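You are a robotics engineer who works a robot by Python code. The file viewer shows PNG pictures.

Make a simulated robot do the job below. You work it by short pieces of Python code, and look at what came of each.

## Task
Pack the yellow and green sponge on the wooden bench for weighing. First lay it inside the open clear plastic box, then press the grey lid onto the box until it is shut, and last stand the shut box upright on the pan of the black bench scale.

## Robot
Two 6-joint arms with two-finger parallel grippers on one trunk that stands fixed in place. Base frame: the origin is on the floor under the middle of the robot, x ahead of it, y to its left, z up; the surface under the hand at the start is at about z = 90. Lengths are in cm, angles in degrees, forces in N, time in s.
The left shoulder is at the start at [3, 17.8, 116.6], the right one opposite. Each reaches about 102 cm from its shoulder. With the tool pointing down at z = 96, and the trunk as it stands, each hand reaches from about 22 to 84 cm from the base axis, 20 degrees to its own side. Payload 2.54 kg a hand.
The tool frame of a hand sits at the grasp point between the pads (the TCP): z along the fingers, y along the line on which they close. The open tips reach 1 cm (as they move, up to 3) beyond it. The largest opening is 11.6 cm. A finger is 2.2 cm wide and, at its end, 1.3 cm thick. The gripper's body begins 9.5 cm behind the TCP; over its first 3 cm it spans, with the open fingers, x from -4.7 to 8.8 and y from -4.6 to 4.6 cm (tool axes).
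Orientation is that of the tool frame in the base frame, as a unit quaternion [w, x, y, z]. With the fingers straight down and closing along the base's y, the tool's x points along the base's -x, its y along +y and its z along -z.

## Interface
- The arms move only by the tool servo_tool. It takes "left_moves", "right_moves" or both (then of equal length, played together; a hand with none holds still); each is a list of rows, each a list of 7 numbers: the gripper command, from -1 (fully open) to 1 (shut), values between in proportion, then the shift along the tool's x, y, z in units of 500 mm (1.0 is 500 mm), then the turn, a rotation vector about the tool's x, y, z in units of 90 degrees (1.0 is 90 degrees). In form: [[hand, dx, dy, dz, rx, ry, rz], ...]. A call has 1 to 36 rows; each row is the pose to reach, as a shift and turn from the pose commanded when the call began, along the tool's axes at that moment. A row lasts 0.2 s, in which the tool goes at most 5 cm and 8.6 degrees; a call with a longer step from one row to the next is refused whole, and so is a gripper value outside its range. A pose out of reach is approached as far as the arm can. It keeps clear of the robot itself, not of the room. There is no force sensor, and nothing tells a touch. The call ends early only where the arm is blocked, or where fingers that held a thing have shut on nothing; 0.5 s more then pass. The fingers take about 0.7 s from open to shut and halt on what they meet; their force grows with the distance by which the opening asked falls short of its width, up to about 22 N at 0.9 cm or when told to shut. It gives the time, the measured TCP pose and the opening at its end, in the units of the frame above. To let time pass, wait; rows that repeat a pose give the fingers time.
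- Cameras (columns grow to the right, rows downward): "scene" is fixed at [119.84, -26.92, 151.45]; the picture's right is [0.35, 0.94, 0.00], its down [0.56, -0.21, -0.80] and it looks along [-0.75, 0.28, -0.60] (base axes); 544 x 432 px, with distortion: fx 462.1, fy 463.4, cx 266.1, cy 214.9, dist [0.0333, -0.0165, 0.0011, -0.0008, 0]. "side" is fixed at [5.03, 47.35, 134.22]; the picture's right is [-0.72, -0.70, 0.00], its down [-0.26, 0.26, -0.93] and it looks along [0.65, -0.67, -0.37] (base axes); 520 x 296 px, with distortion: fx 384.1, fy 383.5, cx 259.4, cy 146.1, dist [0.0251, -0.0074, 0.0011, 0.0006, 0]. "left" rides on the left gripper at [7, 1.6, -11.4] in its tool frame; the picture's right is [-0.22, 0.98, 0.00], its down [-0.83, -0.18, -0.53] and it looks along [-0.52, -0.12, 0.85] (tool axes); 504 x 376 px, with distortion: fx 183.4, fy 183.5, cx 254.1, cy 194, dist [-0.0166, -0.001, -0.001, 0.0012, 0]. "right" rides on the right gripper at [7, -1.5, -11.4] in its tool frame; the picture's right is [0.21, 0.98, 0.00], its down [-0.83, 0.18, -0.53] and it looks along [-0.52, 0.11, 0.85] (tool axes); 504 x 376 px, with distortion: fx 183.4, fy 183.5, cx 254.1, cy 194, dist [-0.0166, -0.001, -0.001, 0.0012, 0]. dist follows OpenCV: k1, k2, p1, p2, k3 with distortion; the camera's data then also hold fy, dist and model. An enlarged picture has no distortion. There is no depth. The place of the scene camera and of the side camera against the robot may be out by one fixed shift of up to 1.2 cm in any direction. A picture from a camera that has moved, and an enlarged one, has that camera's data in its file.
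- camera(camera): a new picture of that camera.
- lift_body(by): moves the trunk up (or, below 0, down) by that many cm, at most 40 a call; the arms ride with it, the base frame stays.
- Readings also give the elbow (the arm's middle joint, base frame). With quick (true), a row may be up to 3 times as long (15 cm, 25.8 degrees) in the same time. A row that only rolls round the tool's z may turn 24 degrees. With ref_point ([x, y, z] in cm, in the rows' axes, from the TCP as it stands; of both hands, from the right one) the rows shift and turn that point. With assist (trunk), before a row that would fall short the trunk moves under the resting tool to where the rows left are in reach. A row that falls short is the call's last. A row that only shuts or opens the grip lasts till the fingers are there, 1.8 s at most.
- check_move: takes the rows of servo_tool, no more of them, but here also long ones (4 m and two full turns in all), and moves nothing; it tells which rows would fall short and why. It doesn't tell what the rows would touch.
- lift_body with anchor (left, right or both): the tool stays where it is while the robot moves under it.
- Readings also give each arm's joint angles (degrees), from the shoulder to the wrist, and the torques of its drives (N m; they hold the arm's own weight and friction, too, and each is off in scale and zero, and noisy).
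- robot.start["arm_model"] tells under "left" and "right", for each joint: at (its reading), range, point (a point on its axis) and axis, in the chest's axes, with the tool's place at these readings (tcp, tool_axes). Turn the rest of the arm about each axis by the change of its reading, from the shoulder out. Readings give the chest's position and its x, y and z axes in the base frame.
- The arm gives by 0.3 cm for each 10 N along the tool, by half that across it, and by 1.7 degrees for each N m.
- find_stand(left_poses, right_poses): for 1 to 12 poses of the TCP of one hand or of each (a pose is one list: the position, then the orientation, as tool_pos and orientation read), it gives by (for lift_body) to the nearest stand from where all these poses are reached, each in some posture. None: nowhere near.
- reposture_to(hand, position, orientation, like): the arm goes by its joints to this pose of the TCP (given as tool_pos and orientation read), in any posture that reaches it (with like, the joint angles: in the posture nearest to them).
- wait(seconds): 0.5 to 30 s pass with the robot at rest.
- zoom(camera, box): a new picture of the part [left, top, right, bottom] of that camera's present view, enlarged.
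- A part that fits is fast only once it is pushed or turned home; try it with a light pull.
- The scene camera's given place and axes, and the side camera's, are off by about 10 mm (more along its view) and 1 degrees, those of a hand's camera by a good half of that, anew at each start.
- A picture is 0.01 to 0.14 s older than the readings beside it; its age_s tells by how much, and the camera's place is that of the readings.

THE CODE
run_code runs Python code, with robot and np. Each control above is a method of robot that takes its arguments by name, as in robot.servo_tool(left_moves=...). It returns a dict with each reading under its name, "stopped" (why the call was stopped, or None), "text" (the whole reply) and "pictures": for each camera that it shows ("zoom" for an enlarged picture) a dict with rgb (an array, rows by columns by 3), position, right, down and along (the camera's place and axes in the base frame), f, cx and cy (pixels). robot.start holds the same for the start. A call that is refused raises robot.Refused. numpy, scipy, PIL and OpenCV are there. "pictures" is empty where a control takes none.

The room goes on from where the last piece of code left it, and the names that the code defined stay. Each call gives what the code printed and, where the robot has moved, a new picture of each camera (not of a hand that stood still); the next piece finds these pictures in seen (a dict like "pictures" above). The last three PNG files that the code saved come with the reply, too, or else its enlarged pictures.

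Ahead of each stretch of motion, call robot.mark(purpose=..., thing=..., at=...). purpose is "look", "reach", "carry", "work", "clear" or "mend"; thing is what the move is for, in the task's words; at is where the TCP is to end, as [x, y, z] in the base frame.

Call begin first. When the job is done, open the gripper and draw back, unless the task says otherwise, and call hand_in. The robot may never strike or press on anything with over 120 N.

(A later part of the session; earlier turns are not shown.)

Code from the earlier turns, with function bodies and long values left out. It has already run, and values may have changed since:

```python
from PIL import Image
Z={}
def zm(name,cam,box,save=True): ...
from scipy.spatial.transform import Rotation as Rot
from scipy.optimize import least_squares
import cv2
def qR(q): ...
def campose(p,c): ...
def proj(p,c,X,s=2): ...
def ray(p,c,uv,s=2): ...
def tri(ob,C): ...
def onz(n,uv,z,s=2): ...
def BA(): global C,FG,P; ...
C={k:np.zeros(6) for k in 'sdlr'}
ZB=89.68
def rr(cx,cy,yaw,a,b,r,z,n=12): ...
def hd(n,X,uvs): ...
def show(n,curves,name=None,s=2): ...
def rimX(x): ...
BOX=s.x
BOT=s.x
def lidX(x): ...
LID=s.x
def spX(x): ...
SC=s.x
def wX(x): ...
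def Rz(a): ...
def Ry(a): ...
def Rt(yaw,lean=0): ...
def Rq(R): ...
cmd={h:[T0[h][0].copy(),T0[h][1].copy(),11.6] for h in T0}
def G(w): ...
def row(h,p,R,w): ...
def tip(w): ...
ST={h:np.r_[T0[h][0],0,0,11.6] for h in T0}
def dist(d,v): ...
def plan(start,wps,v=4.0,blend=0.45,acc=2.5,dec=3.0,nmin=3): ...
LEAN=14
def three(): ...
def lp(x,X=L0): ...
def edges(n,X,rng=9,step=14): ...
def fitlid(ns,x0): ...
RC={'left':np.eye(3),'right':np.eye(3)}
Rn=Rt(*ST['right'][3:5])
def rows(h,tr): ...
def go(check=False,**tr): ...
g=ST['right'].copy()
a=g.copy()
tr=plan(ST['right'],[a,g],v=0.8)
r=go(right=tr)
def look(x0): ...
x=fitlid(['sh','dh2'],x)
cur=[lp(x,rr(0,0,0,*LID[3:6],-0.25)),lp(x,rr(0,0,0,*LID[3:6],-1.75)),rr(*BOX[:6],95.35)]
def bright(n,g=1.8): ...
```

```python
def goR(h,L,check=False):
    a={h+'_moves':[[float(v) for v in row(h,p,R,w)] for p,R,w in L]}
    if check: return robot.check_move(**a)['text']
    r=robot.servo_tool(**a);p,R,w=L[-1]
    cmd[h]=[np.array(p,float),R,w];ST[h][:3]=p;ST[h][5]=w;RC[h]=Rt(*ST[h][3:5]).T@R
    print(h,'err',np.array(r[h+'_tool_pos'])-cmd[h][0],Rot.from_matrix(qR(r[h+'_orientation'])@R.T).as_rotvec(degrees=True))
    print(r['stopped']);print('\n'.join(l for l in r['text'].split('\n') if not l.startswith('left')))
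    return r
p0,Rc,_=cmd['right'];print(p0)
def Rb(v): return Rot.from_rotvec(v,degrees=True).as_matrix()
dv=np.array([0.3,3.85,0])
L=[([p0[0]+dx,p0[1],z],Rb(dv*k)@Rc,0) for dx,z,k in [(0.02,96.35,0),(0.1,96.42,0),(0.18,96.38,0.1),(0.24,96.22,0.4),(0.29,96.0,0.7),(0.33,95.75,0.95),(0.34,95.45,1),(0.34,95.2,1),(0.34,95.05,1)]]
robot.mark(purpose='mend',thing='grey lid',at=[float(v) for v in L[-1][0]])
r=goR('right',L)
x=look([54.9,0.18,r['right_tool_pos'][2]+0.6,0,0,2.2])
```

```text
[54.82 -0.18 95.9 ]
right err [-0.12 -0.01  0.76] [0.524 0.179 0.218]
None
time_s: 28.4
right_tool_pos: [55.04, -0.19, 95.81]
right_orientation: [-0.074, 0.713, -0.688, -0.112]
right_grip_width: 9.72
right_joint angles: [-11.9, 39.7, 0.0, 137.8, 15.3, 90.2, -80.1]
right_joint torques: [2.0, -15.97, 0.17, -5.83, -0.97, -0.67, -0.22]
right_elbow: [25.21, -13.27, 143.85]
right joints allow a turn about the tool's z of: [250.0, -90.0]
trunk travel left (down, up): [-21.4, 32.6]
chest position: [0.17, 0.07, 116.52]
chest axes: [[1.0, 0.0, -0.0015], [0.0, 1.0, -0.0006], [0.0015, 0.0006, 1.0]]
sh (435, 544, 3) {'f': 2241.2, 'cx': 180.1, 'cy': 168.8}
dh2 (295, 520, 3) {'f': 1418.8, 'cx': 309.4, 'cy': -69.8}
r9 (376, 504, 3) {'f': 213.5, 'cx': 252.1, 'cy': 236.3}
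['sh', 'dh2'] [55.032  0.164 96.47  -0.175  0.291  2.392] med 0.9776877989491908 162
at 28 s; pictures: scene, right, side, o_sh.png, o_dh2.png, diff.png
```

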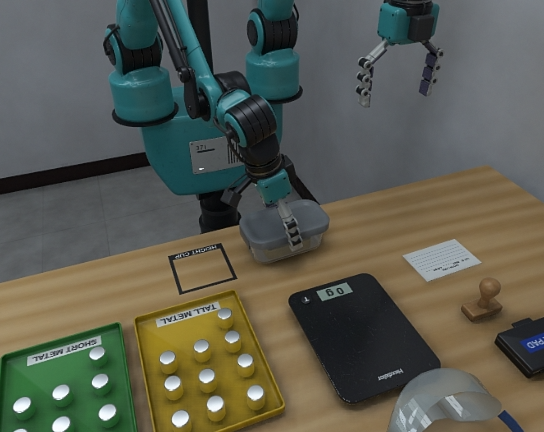

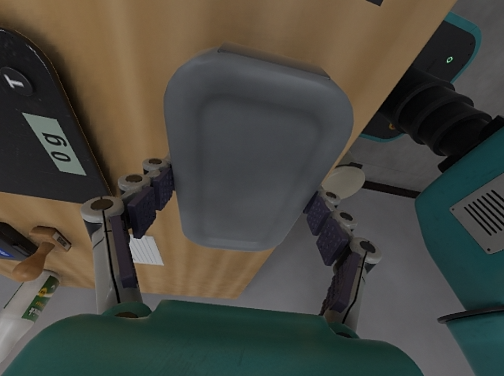

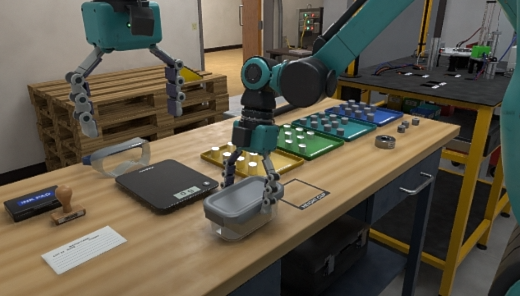

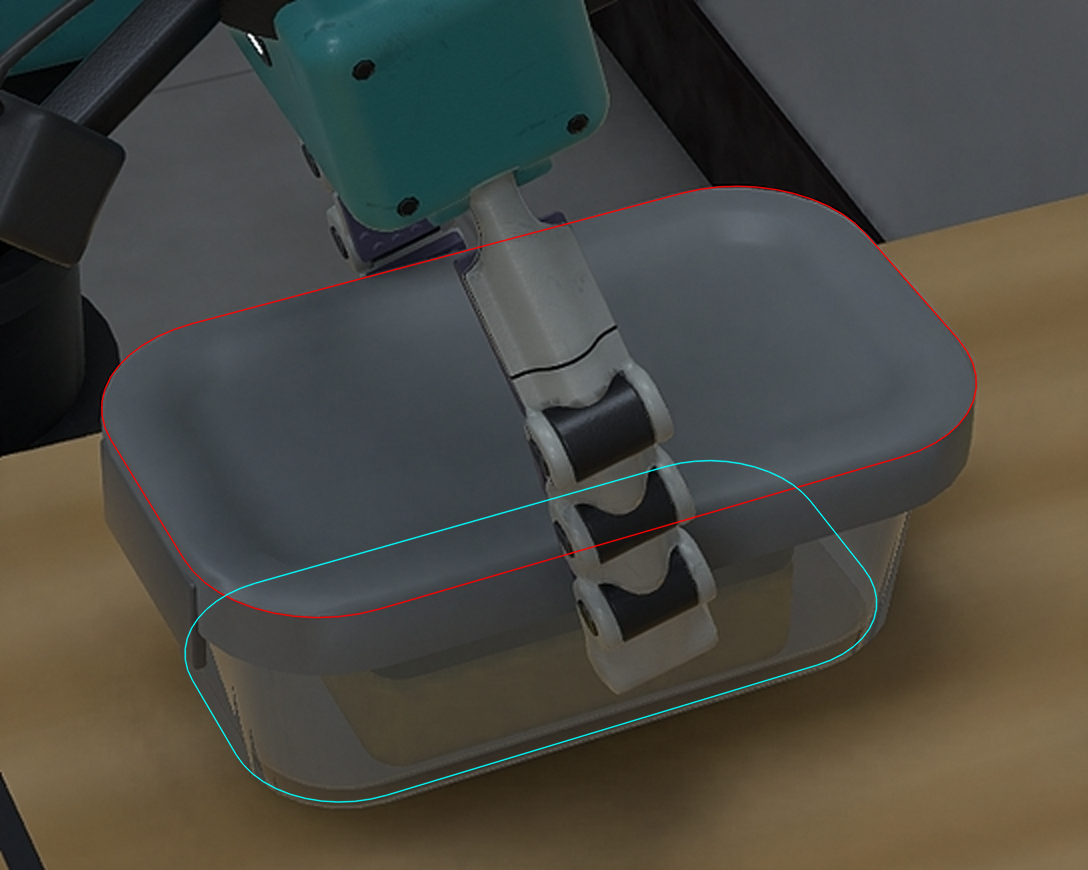

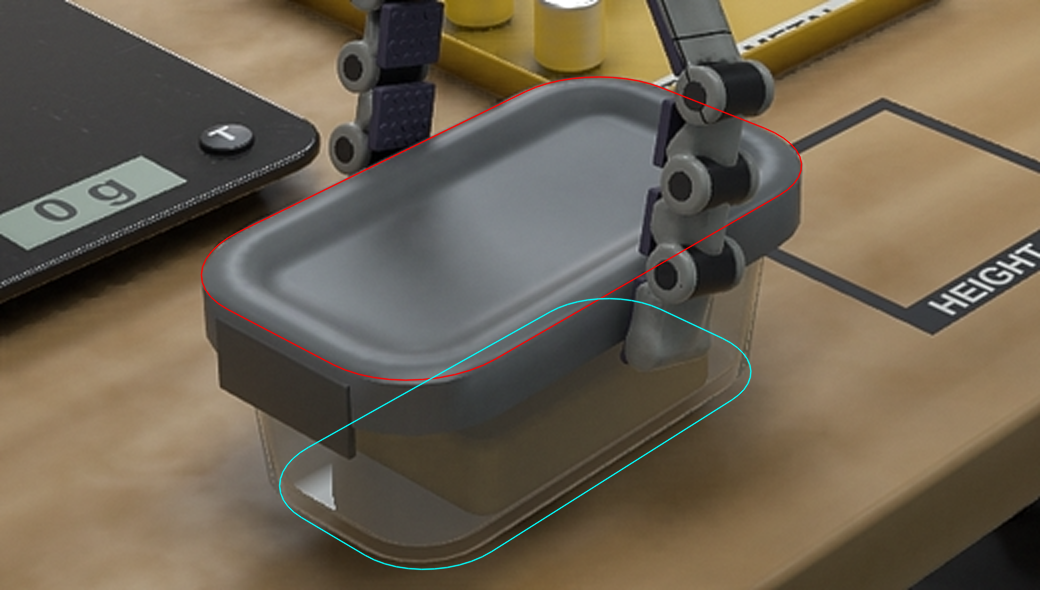

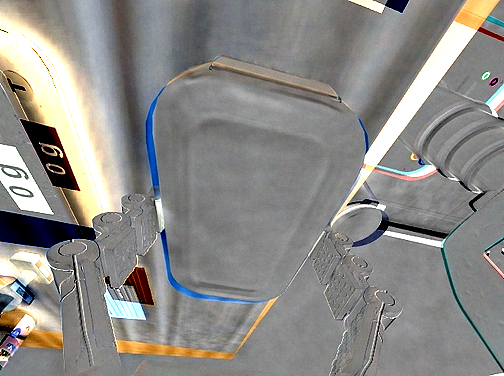

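```python
p0,Rc,_=cmd['right'];Z['r8']=Z['r9']
L=[([p0[0]-0.03,p0[1],p0[2]-dz],Rc,0) for dz in (0.2,0.45,0.7,0.85,0.85)]
robot.mark(purpose='work',thing='grey lid',at=[float(v) for v in L[-1][0]])
r=goR('right',L)
x=look([55.0,0.18,96.2,0,0,2.3]);x=fitlid(['sh','dh2'],x)
```

```text
right err [-0.15 -0.12  0.59] [0.279 0.416 0.255]
None
time_s: 29.7
right_tool_pos: [54.98, -0.3, 94.79]
right_orientation: [-0.071, 0.713, -0.688, -0.112]
right_grip_width: 9.77
right_joint angles: [-11.9, 40.8, 0.0, 139.1, 15.2, 90.3, -80.1]
right_joint torques: [0.78, -15.86, 0.39, -5.58, -0.53, -0.35, -0.29]
right_elbow: [25.69, -13.33, 143.34]
right joints allow a turn about the tool's z of: [250.0, -90.0]
trunk travel left (down, up): [-21.4, 32.6]
chest position: [0.21, 0.06, 116.5]
chest axes: [[1.0, 0.0, -0.0018], [0.0, 1.0, -0.0006], [0.0018, 0.0006, 1.0]]
sh (435, 544, 3) {'f': 2241.2, 'cx': 180.1, 'cy': 168.8}
dh2 (295, 520, 3) {'f': 1418.8, 'cx': 309.4, 'cy': -69.8}
r9 (376, 504, 3) {'f': 213.5, 'cx': 252.1, 'cy': 236.3}
['sh', 'dh2'] [55.004  0.153 96.459  0.037  0.544  2.18 ] med 0.9427123266291346 165
['sh', 'dh2'] [55.007  0.151 96.461  0.025  0.518  2.22 ] med 1.0467230428271819 167
at 30 s; pictures: scene, right, side, o_sh.png, o_dh2.png, diff.png
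```

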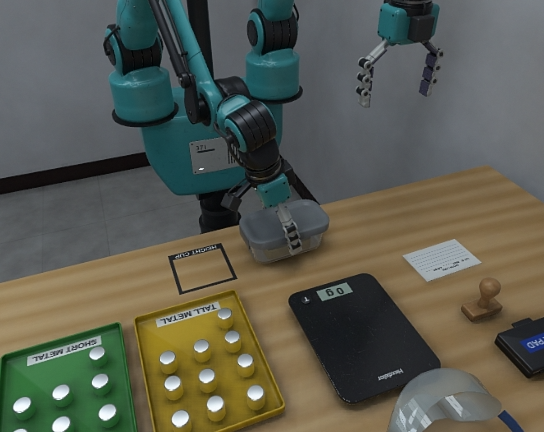

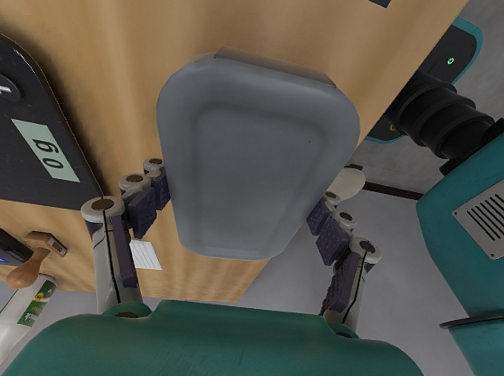

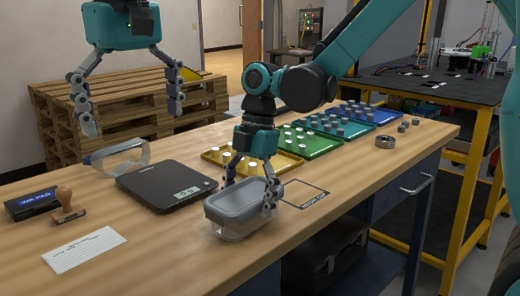

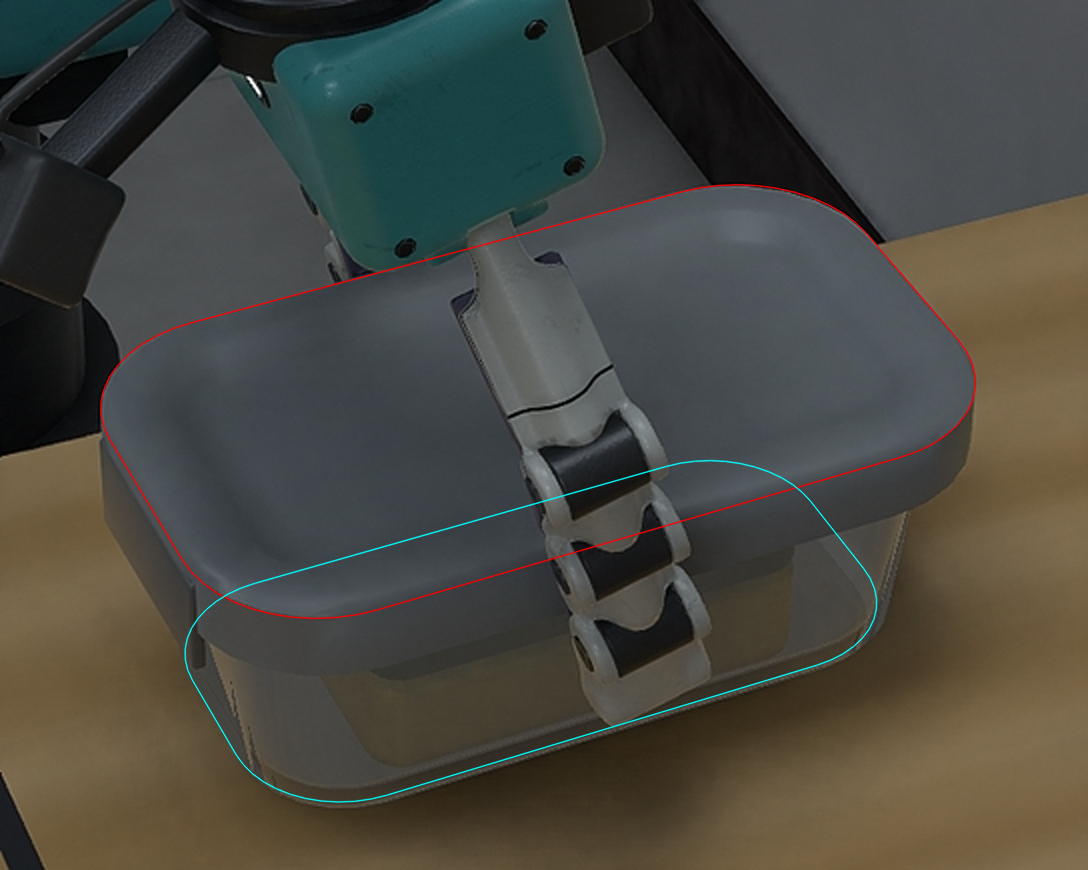

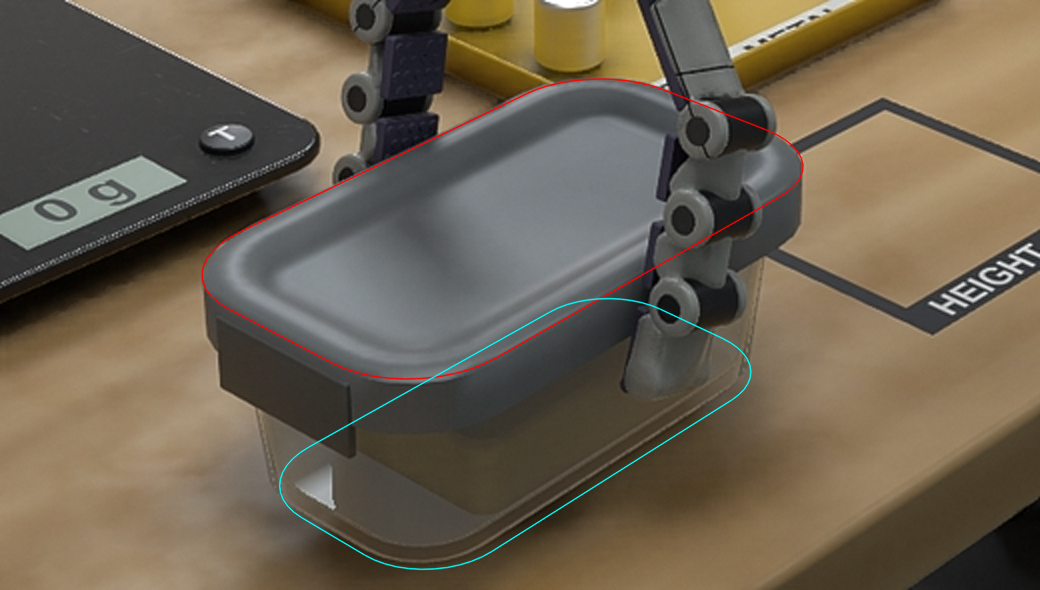

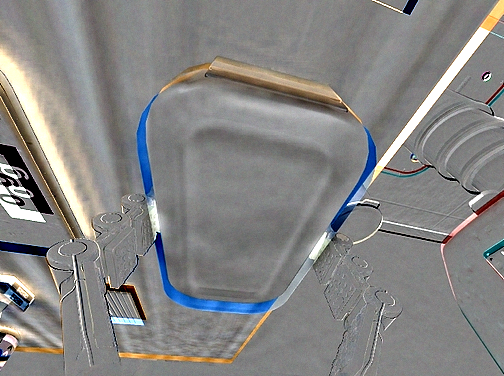

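```python
p0,Rc,_=cmd['right'];Z['r8']=Z['r9'];Z['sp']=Z['sh'];Z['dp']=Z['dh2']
L=[([p0[0]-0.03,p0[1],p0[2]+dz],Rc,0) for dz in (0.3,0.7,1.0)]
robot.mark(purpose='work',thing='grey lid',at=[float(v) for v in L[-1][0]])
r=goR('right',L)
x=look([55.0,0.18,96.46+r['right_tool_pos'][2]-94.79,0,0,2.3]);x=fitlid(['sh','dh2'],x)
```

```text
right err [ 0.02 -0.17  0.1 ] [0.032 0.019 0.128]
None
time_s: 30.8
right_tool_pos: [55.12, -0.35, 95.3]
right_orientation: [-0.072, 0.713, -0.689, -0.108]
right_grip_width: 9.73
right_joint angles: [-12.1, 39.9, 0.0, 138.6, 14.9, 90.0, -79.8]
right_joint torques: [0.34, -20.58, 0.68, -8.47, 0.76, 0.19, -0.36]
right_elbow: [25.02, -13.02, 143.75]
right joints allow a turn about the tool's z of: [250.0, -90.0]
trunk travel left (down, up): [-21.4, 32.6]
chest position: [0.41, 0.09, 116.52]
chest axes: [[1.0, 0.0, -0.0029], [0.0, 1.0, -0.0005], [0.0029, 0.0005, 1.0]]
sh (435, 544, 3) {'f': 2241.2, 'cx': 180.1, 'cy': 168.8}
dh2 (295, 520, 3) {'f': 1418.8, 'cx': 309.4, 'cy': -69.8}
r9 (376, 504, 3) {'f': 213.5, 'cx': 252.1, 'cy': 236.3}
['sh', 'dh2'] [55.022  0.157 96.858 -0.302  0.444  2.073] med 0.9016643297606208 170
['sh', 'dh2'] [55.016  0.159 96.853 -0.296  0.445  2.075] med 0.8481912480394271 168
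at 31 s; pictures: scene, right, side, o_sh.png, o_dh2.png, diff.png
```

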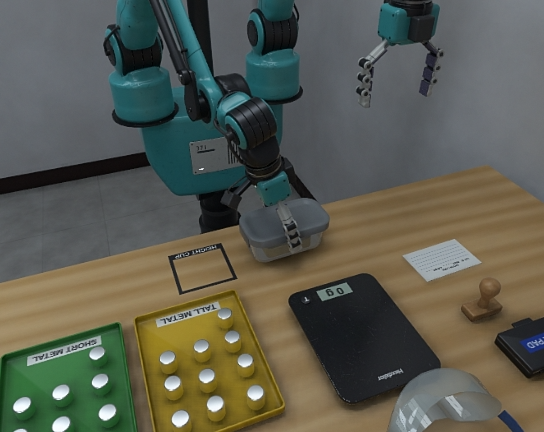

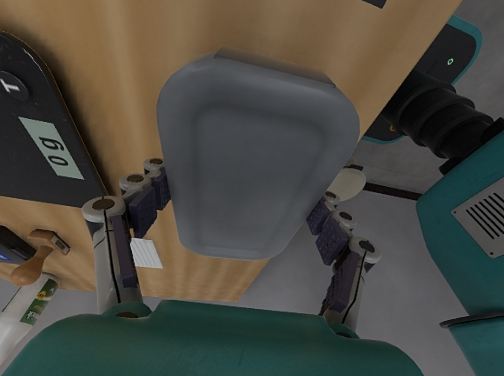

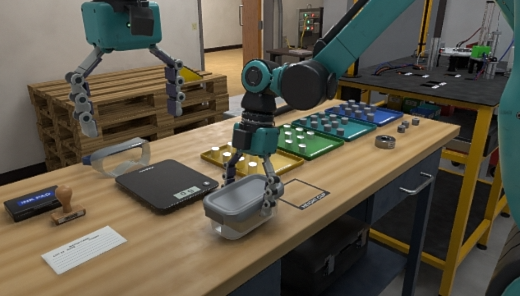

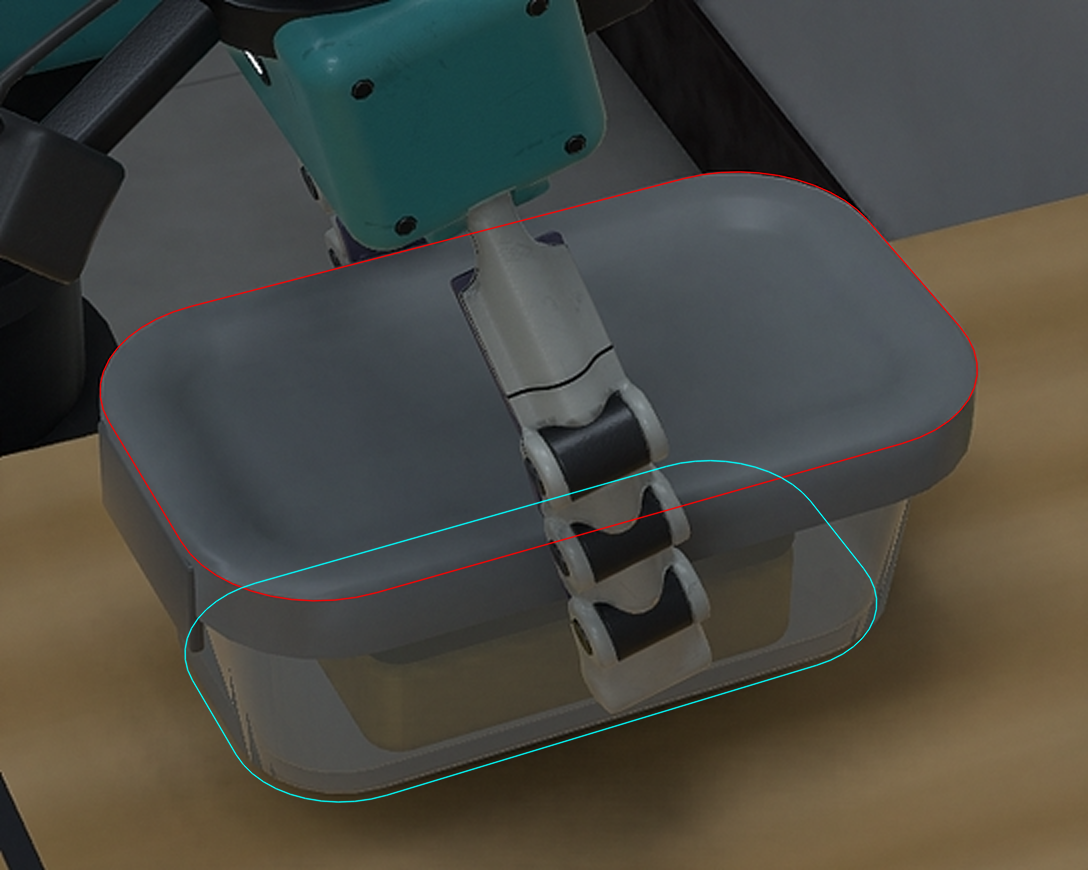

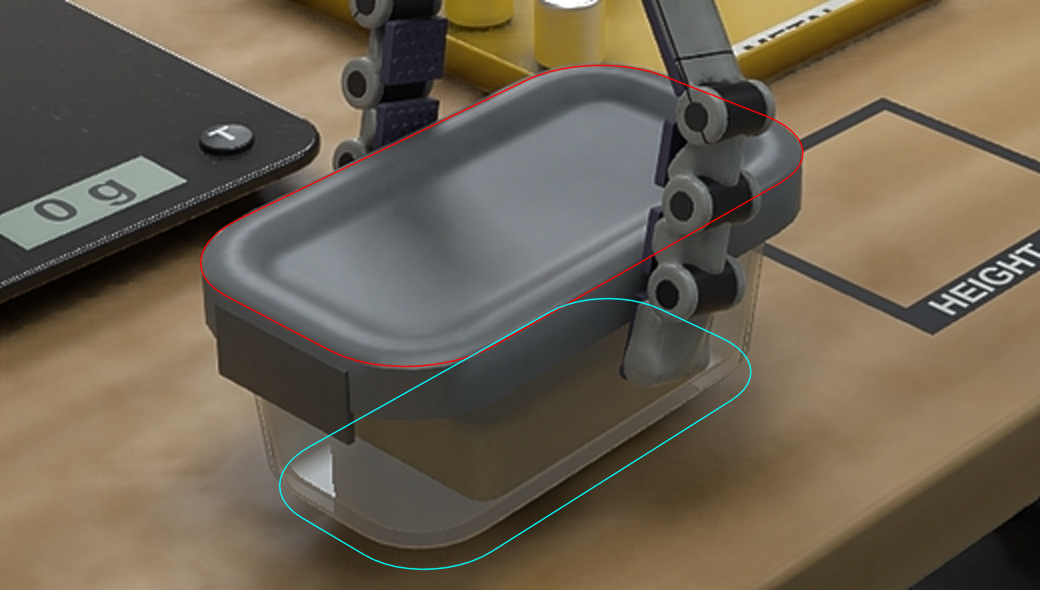

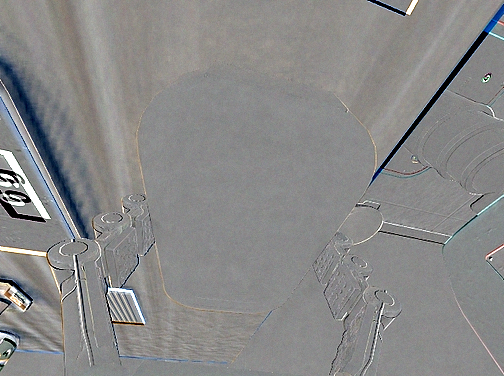

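```python
def shift(n0,n1,box):
    x0,y0,x1,y1=[v//2 for v in box]
    def pre(n):
        a=cv2.cvtColor(Z[n]['rgb'],cv2.COLOR_RGB2GRAY).astype(np.float32)
        a=cv2.GaussianBlur(a,(0,0),0.8)-cv2.GaussianBlur(a,(0,0),3);return cv2.resize(a,None,fx=8,fy=8,interpolation=cv2.INTER_CUBIC)
    a,b=pre(n0),pre(n1);m=12
    b=cv2.copyMakeBorder(b,m*8,m*8,m*8,m*8,cv2.BORDER_CONSTANT)
    R=cv2.matchTemplate(b[y0*8:(y1+2*m)*8,x0*8:(x1+2*m)*8],a[y0*8:y1*8,x0*8:x1*8],cv2.TM_CCOEFF_NORMED)
    _,mx,_,l=cv2.minMaxLoc(R);return (np.array(l)-m*8)/4,round(mx,2)
print('scene: tab',shift('sp','sh',(170,570,212,672)),'box bottom',shift('sp','sh',(240,775,460,825)),'| lid end',shift('sp','sh',(915,420,990,512)),'box end',shift('sp','sh',(810,590,900,690)))
print('side: tab',shift('dp','dh2',(320,370,365,462)),'box bottom',shift('dp','dh2',(340,530,500,575)))
B0=rr(0,0,0,*BOT[3:6],0)
def fitbot(ns,x0):
    x=np.array(x0,float)
    for it in range(3):
        E={}
        for n in ns:
            X=lp(np.r_[x,0,0,2.2],B0);e=edges(n,X,rng=6,step=8);U=proj(Z[n],C[n[0]],X);a=U[U[:,0].argmin()];b=U[U[:,0].argmax()]
            E[n]=e[e[:,1]>np.interp(e[:,0],[a[0],b[0]],[a[1],b[1]])+40]
        s=least_squares(lambda x:np.concatenate([hd(n,lp(np.r_[x,0,0,2.2],B0),u) for n,u in E.items()]),x,loss='cauchy',f_scale=1.5);x=s.x
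    return x
print('box bottom start',fitbot(['sb2','db2'],[54.68,0.2,89.73]))
print('pressed',fitbot(['sp','dp'],[54.93,0.2,89.73]))
print('lifted',fitbot(['sh','dh2'],[54.95,0.2,90.13]))
zm('sa','scene',[236,215,296,263],save=False);bright('sa')
zm('da','side',[198,190,283,242],save=False);bright('da',1.6)
```

```text
scene: tab (array([ -1.75, -16.5 ]), 0.97) box bottom (array([ -1.25, -14.75]), 0.84) | lid end (array([  1.5 , -12.75]), 0.98) box end (array([  0.25, -12.  ]), 0.87)
side: tab (array([ -1.5 , -13.75]), 0.97) box bottom (array([ -0.75, -14.25]), 0.86)
box bottom start [54.722  0.161 89.819]
pressed [54.943  0.165 89.784]
lifted [54.982  0.156 90.188]
sa (435, 544, 3) {'f': 4190.8, 'cx': 272.6, 'cy': -0.0}
da (295, 520, 3) {'f': 2185.4, 'cx': 367.2, 'cy': -250.1}
at 31 s; pictures: sa.png, da.png
```

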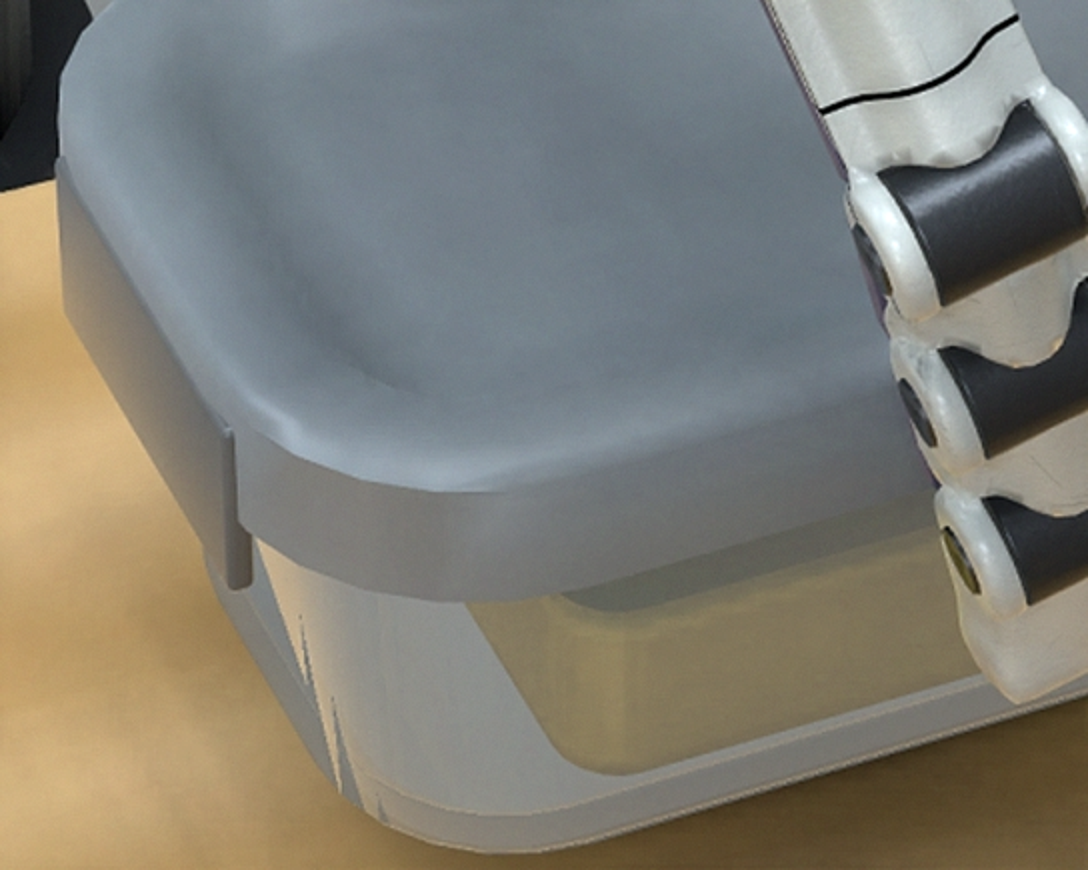

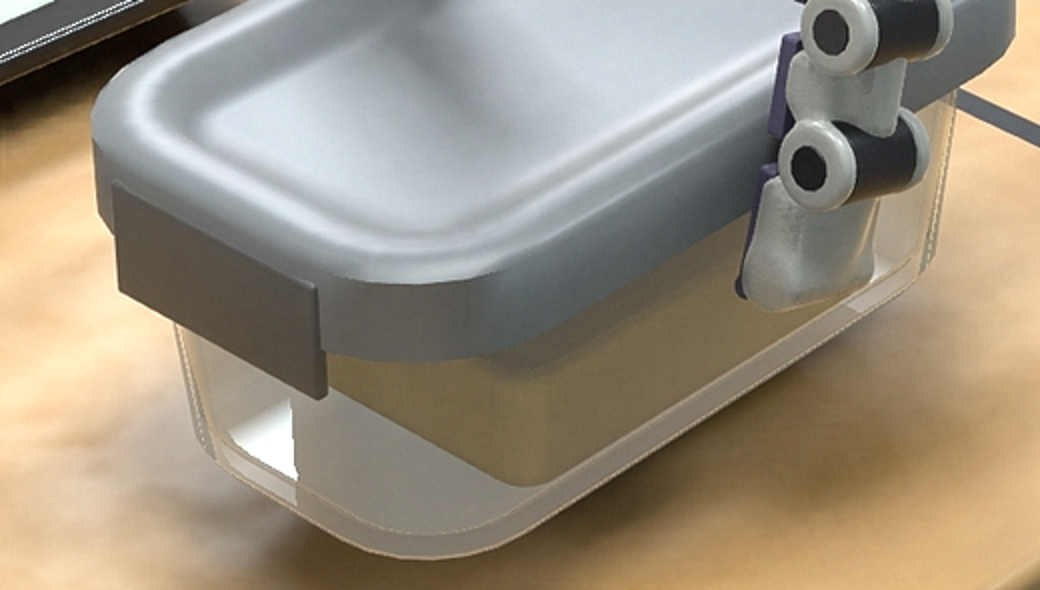

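```python
s0=ST['right'].copy();yf=s0[3]-92.4
a=s0.copy();a[2]=101;a[3]-=10
tr=plan(s0,[a,[80.9,2.9,101,yf,LEAN,0],[80.9,2.9,97.15,yf,LEAN,0]],v=2.6,blend=[(0.7,0.25),(0.2,0.7)],acc=3,dec=3.5)
print(tr);c=go(check=True,right=tr);print(c);assert 'every row' in c
robot.mark(purpose='carry',thing='shut box',at=[80.9,2.9,96.6])
r=go(right=tr)
zm('sw','scene',[280,255,470,410],save=False);zm('dw','side',[100,125,240,220],save=False)
x=fitlid(['sw','dw'],[81.3,2.95,r['right_tool_pos'][2]+1.58,0,0,-90.2])
print(Rot.from_rotvec(x[3:],degrees=True).as_matrix()[:,2])
cur=[lp(x,rr(0,0,0,*LID[3:6],-0.25)),lp(x,rr(0,0,0,*BOT[3:6],-6.68)),rr(*SC,91.39)]
show('sw',cur);show('dw',cur)
```

```text
[[ 55.1    -0.18   95.63   91.428  14.      0.   ]
 [ 55.1    -0.18   96.922  89.202  14.      0.   ]
 [ 55.653  -0.114  98.966  83.909  14.      0.   ]
 [ 57.451   0.101 100.36   75.764  14.      0.   ]
 [ 59.709   0.37  100.901  67.619  14.      0.   ]
 [ 62.206   0.668 101.     59.474  14.      0.   ]
 [ 64.757   0.973 101.     51.329  14.      0.   ]
 [ 67.307   1.277 101.     43.184  14.      0.   ]
 [ 69.857   1.582 101.     35.039  14.      0.   ]
 [ 72.407   1.886 101.     26.894  14.      0.   ]
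 [ 74.958   2.191 101.     18.749  14.      0.   ]
 [ 77.508   2.495 100.903  10.604  14.      0.   ]
 [ 79.931   2.784 100.133   2.865  14.      0.   ]
 [ 80.88    2.898  98.625  -0.165  14.      0.   ]
 [ 80.9     2.9    97.519  -0.23   14.      0.   ]
 [ 80.9     2.9    97.15   -0.23   14.      0.   ]]
every row is in reach
right n 16 err [0.03 0.09 0.08] [0.06  0.294 0.001]
None
time_s: 34.4
left_tool_pos: [53.85, 22.18, 118.1]
left_orientation: [0.001, -0.001, 1.0, 0.001]
left_grip_width: 11.59
left_joint angles: [4.8, 14.2, 0.0, 104.1, -0.1, 89.6, -4.6]
left_joint torques: [-2.42, -17.09, -0.16, -10.69, 0.01, 0.03, 0.09]
left_elbow: [11.9, 18.63, 151.11]
right_tool_pos: [80.93, 2.99, 97.23]
right_orientation: [0.125, 0.005, 0.992, 0.023]
right_grip_width: 9.73
right_joint angles: [-15.3, 67.3, 0.0, 105.9, -1.5, 75.2, 16.1]
right_joint torques: [0.51, -29.3, 0.46, -12.12, 0.22, -0.29, -0.3]
right_elbow: [34.3, -8.93, 130.38]
right joints allow a turn about the tool's z of: [150.0, -180.0]
trunk travel left (down, up): [-21.4, 32.6]
chest position: [0.46, 0.05, 116.54]
chest axes: [[1.0, 0.0, -0.0038], [0.0, 1.0, -0.0007], [0.0038, 0.0007, 1.0]]
sw (435, 544, 3) {'f': 1309.0, 'cx': -35.1, 'cy': -112.3}
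dw (295, 520, 3) {'f': 1193.6, 'cx': 536.8, 'cy': 65.6}
['sw', 'dw'] [ 81.403   2.774  98.745  -0.374   0.402 -90.19 ] med 1.1069431372707044 137
[ 0.009 -0.     1.   ]
at 34 s; pictures: scene, right, side, o_sw.png, o_dw.png
```

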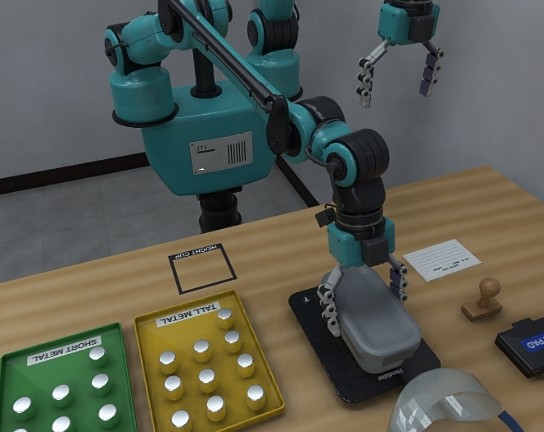

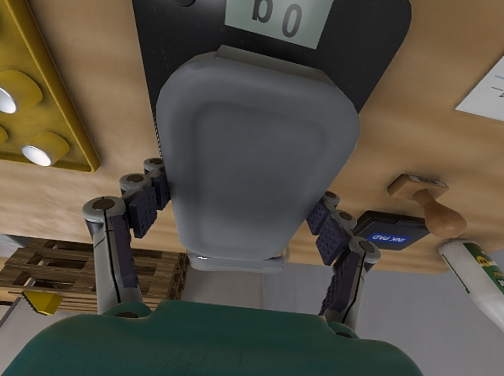

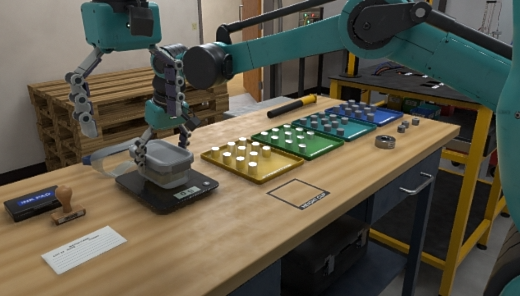

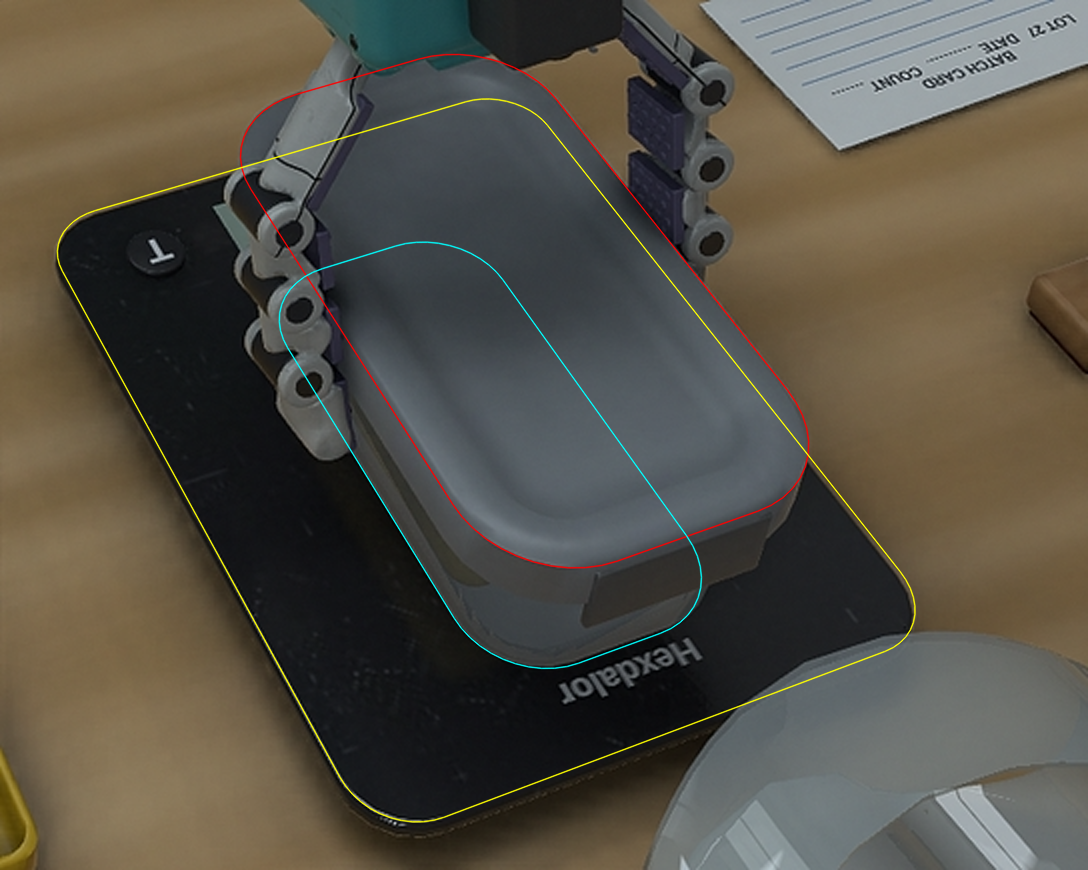

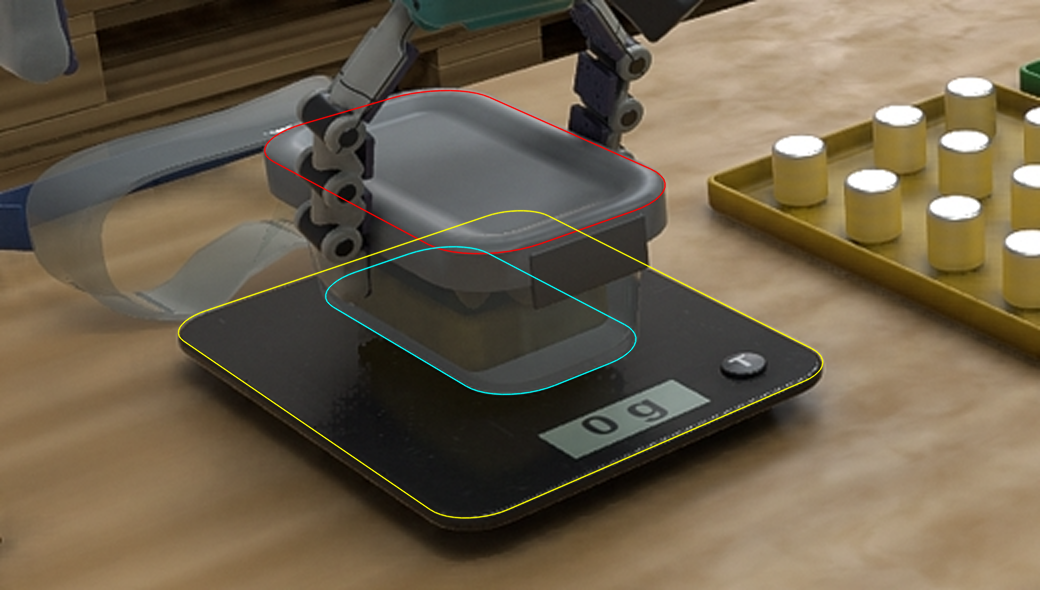

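```python
g=ST['right'].copy();g[2]-=0.66;g[0]-=0.1;g[4]+=0.3
r=go(right=plan(ST['right'],[g],v=1.0))
zm('dw','side',[100,125,240,220]);zm('sw','scene',[280,255,470,410],save=False)
x=fitlid(['sw','dw'],[81.3,2.8,98.15,0,0,-90.2])
```

```text
right n 3 err [-0.12  0.    0.11] [-0.166  0.126 -0.039]
None
time_s: 35.2
left_tool_pos: [53.81, 22.17, 118.13]
left_orientation: [0.001, -0.001, 1.0, 0.001]
left_grip_width: 11.59
left_joint angles: [4.8, 14.3, 0.0, 104.1, -0.1, 89.6, -4.6]
left_joint torques: [-2.39, -17.27, -0.15, -10.58, 0.01, -0.03, 0.1]
left_elbow: [11.9, 18.63, 151.11]
right_tool_pos: [80.68, 2.9, 96.6]
right_orientation: [0.129, 0.005, 0.991, 0.021]
right_grip_width: 9.73
right_joint angles: [-15.4, 66.9, 0.0, 107.4, -1.7, 74.7, 16.2]
right_joint torques: [-0.45, -29.01, 0.68, -11.16, 0.28, 0.1, -0.3]
right_elbow: [34.33, -8.97, 130.46]
right joints allow a turn about the tool's z of: [150.0, -180.0]
trunk travel left (down, up): [-21.4, 32.6]
chest position: [0.28, 0.03, 116.44]
chest axes: [[1.0, 0.0, -0.0034], [0.0, 1.0, -0.0007], [0.0034, 0.0007, 1.0]]
dw (295, 520, 3) {'f': 1193.6, 'cx': 536.8, 'cy': 65.6}
sw (435, 544, 3) {'f': 1309.0, 'cx': -35.1, 'cy': -112.3}
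['sw', 'dw'] [ 81.137   2.746  98.095   0.693   0.79  -89.854] med 0.8046538959904126 133
at 35 s; pictures: scene, right, side, dw.png
```

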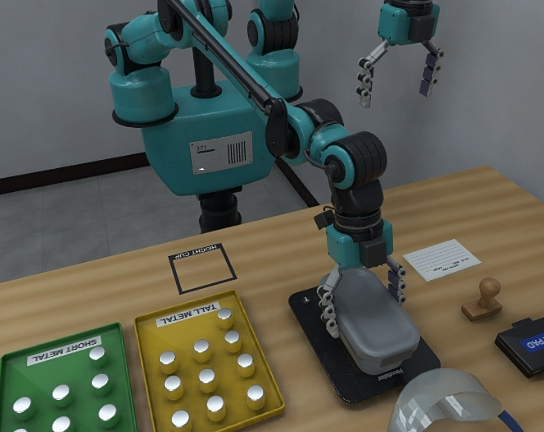

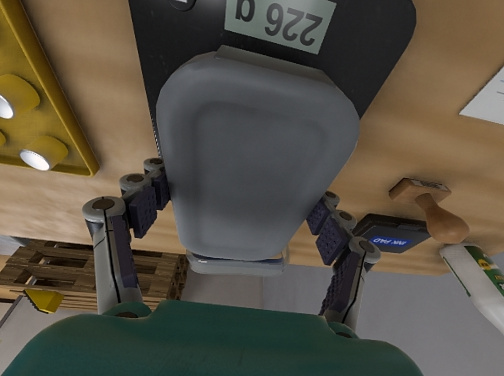

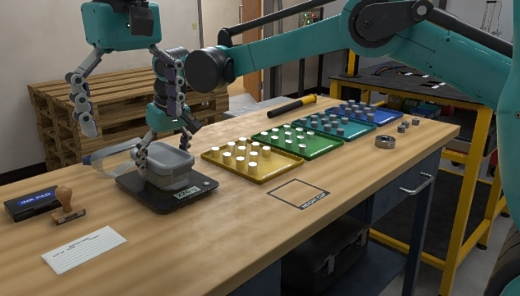

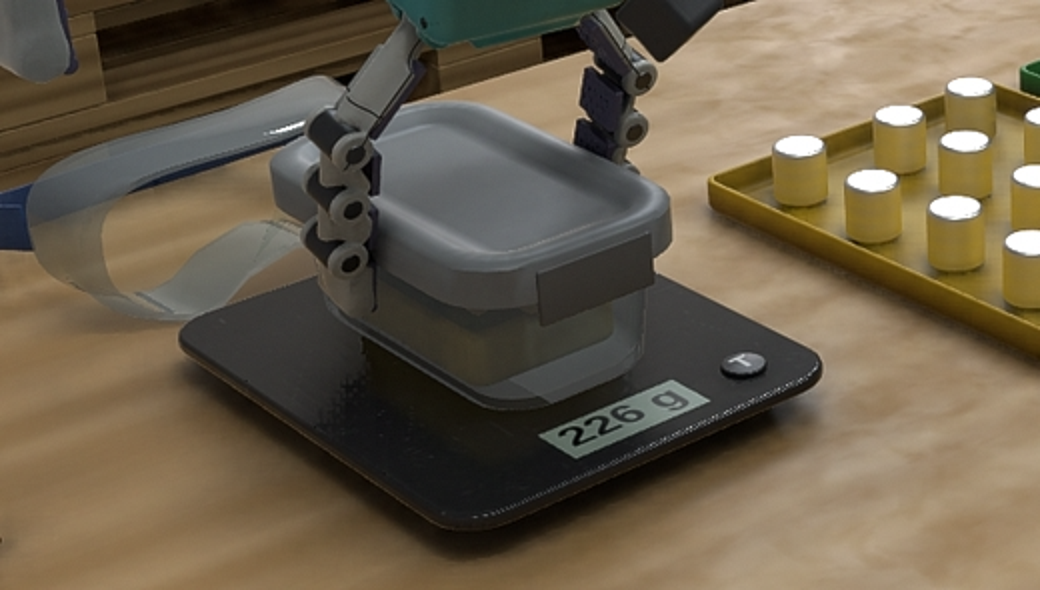

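```python
s0=ST['right'].copy();s0[5]=11.6
a=s0.copy();a[0]-=2.2;a[1]-=0.2;a[2]=106.5
tr=np.vstack([s0,plan(s0,[a,[60,-14,116,0,5,11.6]],v=4,blend=[(0.5,0.3)])])
c=go(check=True,right=tr);print(c);assert 'every row' in c
robot.mark(purpose='clear',thing='shut box',at=[60,-14,116])
r=go(right=tr)
zm('dw','side',[100,125,240,220]);zm('sw','scene',[280,255,470,410])
x=fitlid(['sw','dw'],[81.15,2.8,98.1,0,0,-90.2]);print(Rot.from_rotvec(x[3:],degrees=True).as_matrix()[:,2])
a=robot.camera(camera='scene')['pictures']['scene']['rgb'].astype(float)
Image.fromarray(np.clip(128+2*(a-robot.start['pictures']['scene']['rgb']),0,255).astype(np.uint8)).save('diff.png')
```

```text
every row is in reach
right n 13 err [-0.05 -0.21  0.13] [ 0.18  -0.084 -0.031]
None
time_s: 38.9
left_tool_pos: [53.75, 22.09, 118.03]
left_orientation: [0.001, -0.001, 1.0, 0.001]
left_grip_width: 11.59
left_joint angles: [4.7, 14.5, 0.0, 104.1, -0.1, 89.6, -4.6]
left_joint torques: [-2.51, -18.08, -0.25, -10.78, 0.0, -0.05, 0.09]
left_elbow: [11.71, 18.77, 150.67]
right_tool_pos: [59.95, -14.21, 116.13]
right_orientation: [0.05, 0.005, 0.998, 0.024]
right_grip_width: 11.61
right_joint angles: [-2.6, 21.0, 0.0, 105.8, 2.5, 84.0, 3.0]
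right_joint torques: [0.39, -17.5, 0.33, -11.52, 0.3, 0.21, -0.19]
right_elbow: [15.61, -17.19, 149.82]
right joints allow a turn about the tool's z of: [170.0, -170.0]
trunk travel left (down, up): [-21.4, 32.6]
chest position: [0.37, 0.02, 116.56]
chest axes: [[1.0, 0.0, -0.0029], [0.0, 1.0, -0.0002], [0.0029, 0.0002, 1.0]]
dw (295, 520, 3) {'f': 1193.6, 'cx': 536.8, 'cy': 65.6}
sw (435, 544, 3) {'f': 1309.0, 'cx': -35.1, 'cy': -112.3}
['sw', 'dw'] [ 81.065   2.78   98.079   0.915   1.109 -89.927] med 0.9041231473326654 160
[ 0.002 -0.022  1.   ]
at 39 s; pictures: scene, right, side, dw.png, sw.png, diff.png
```

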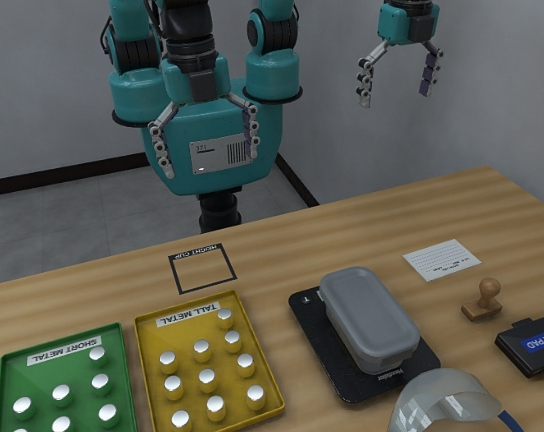

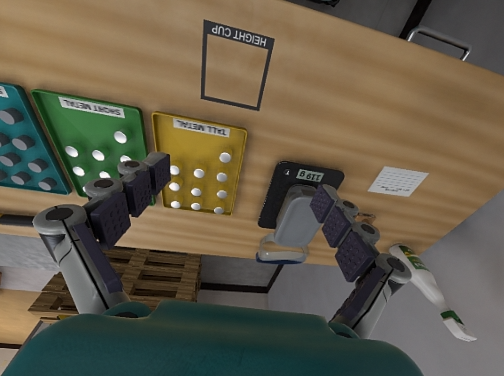

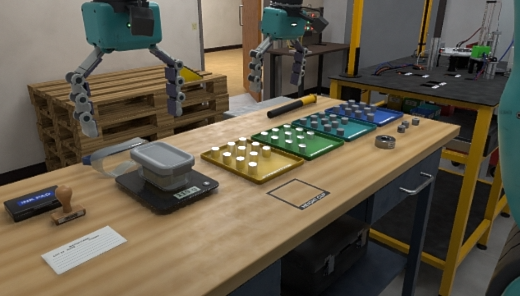

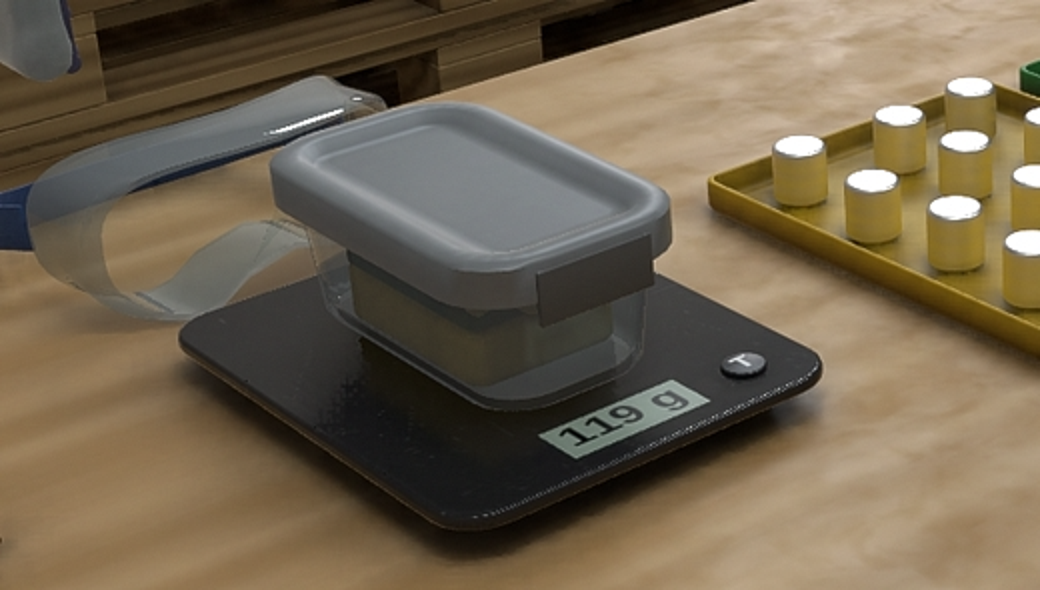

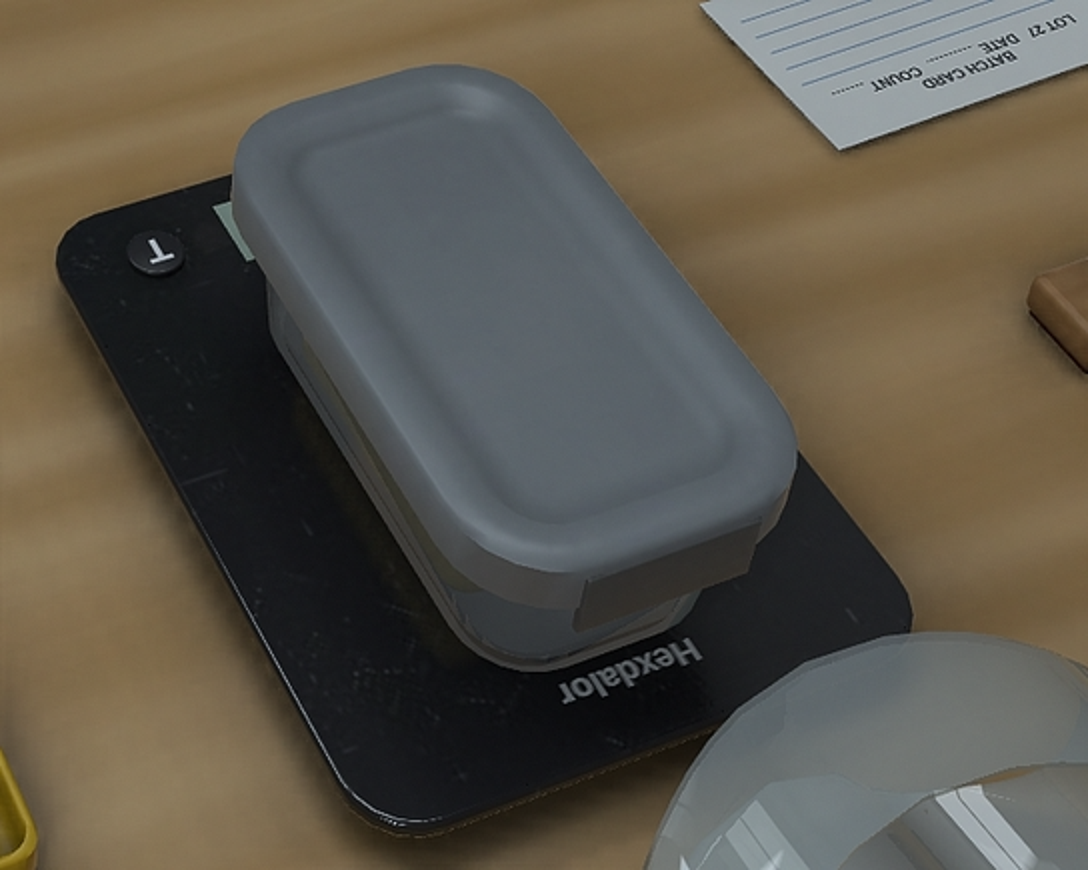

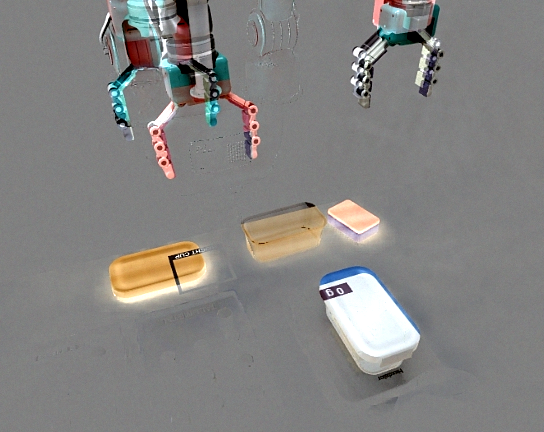

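Request:
hand_in()

```text
Handed in.
```

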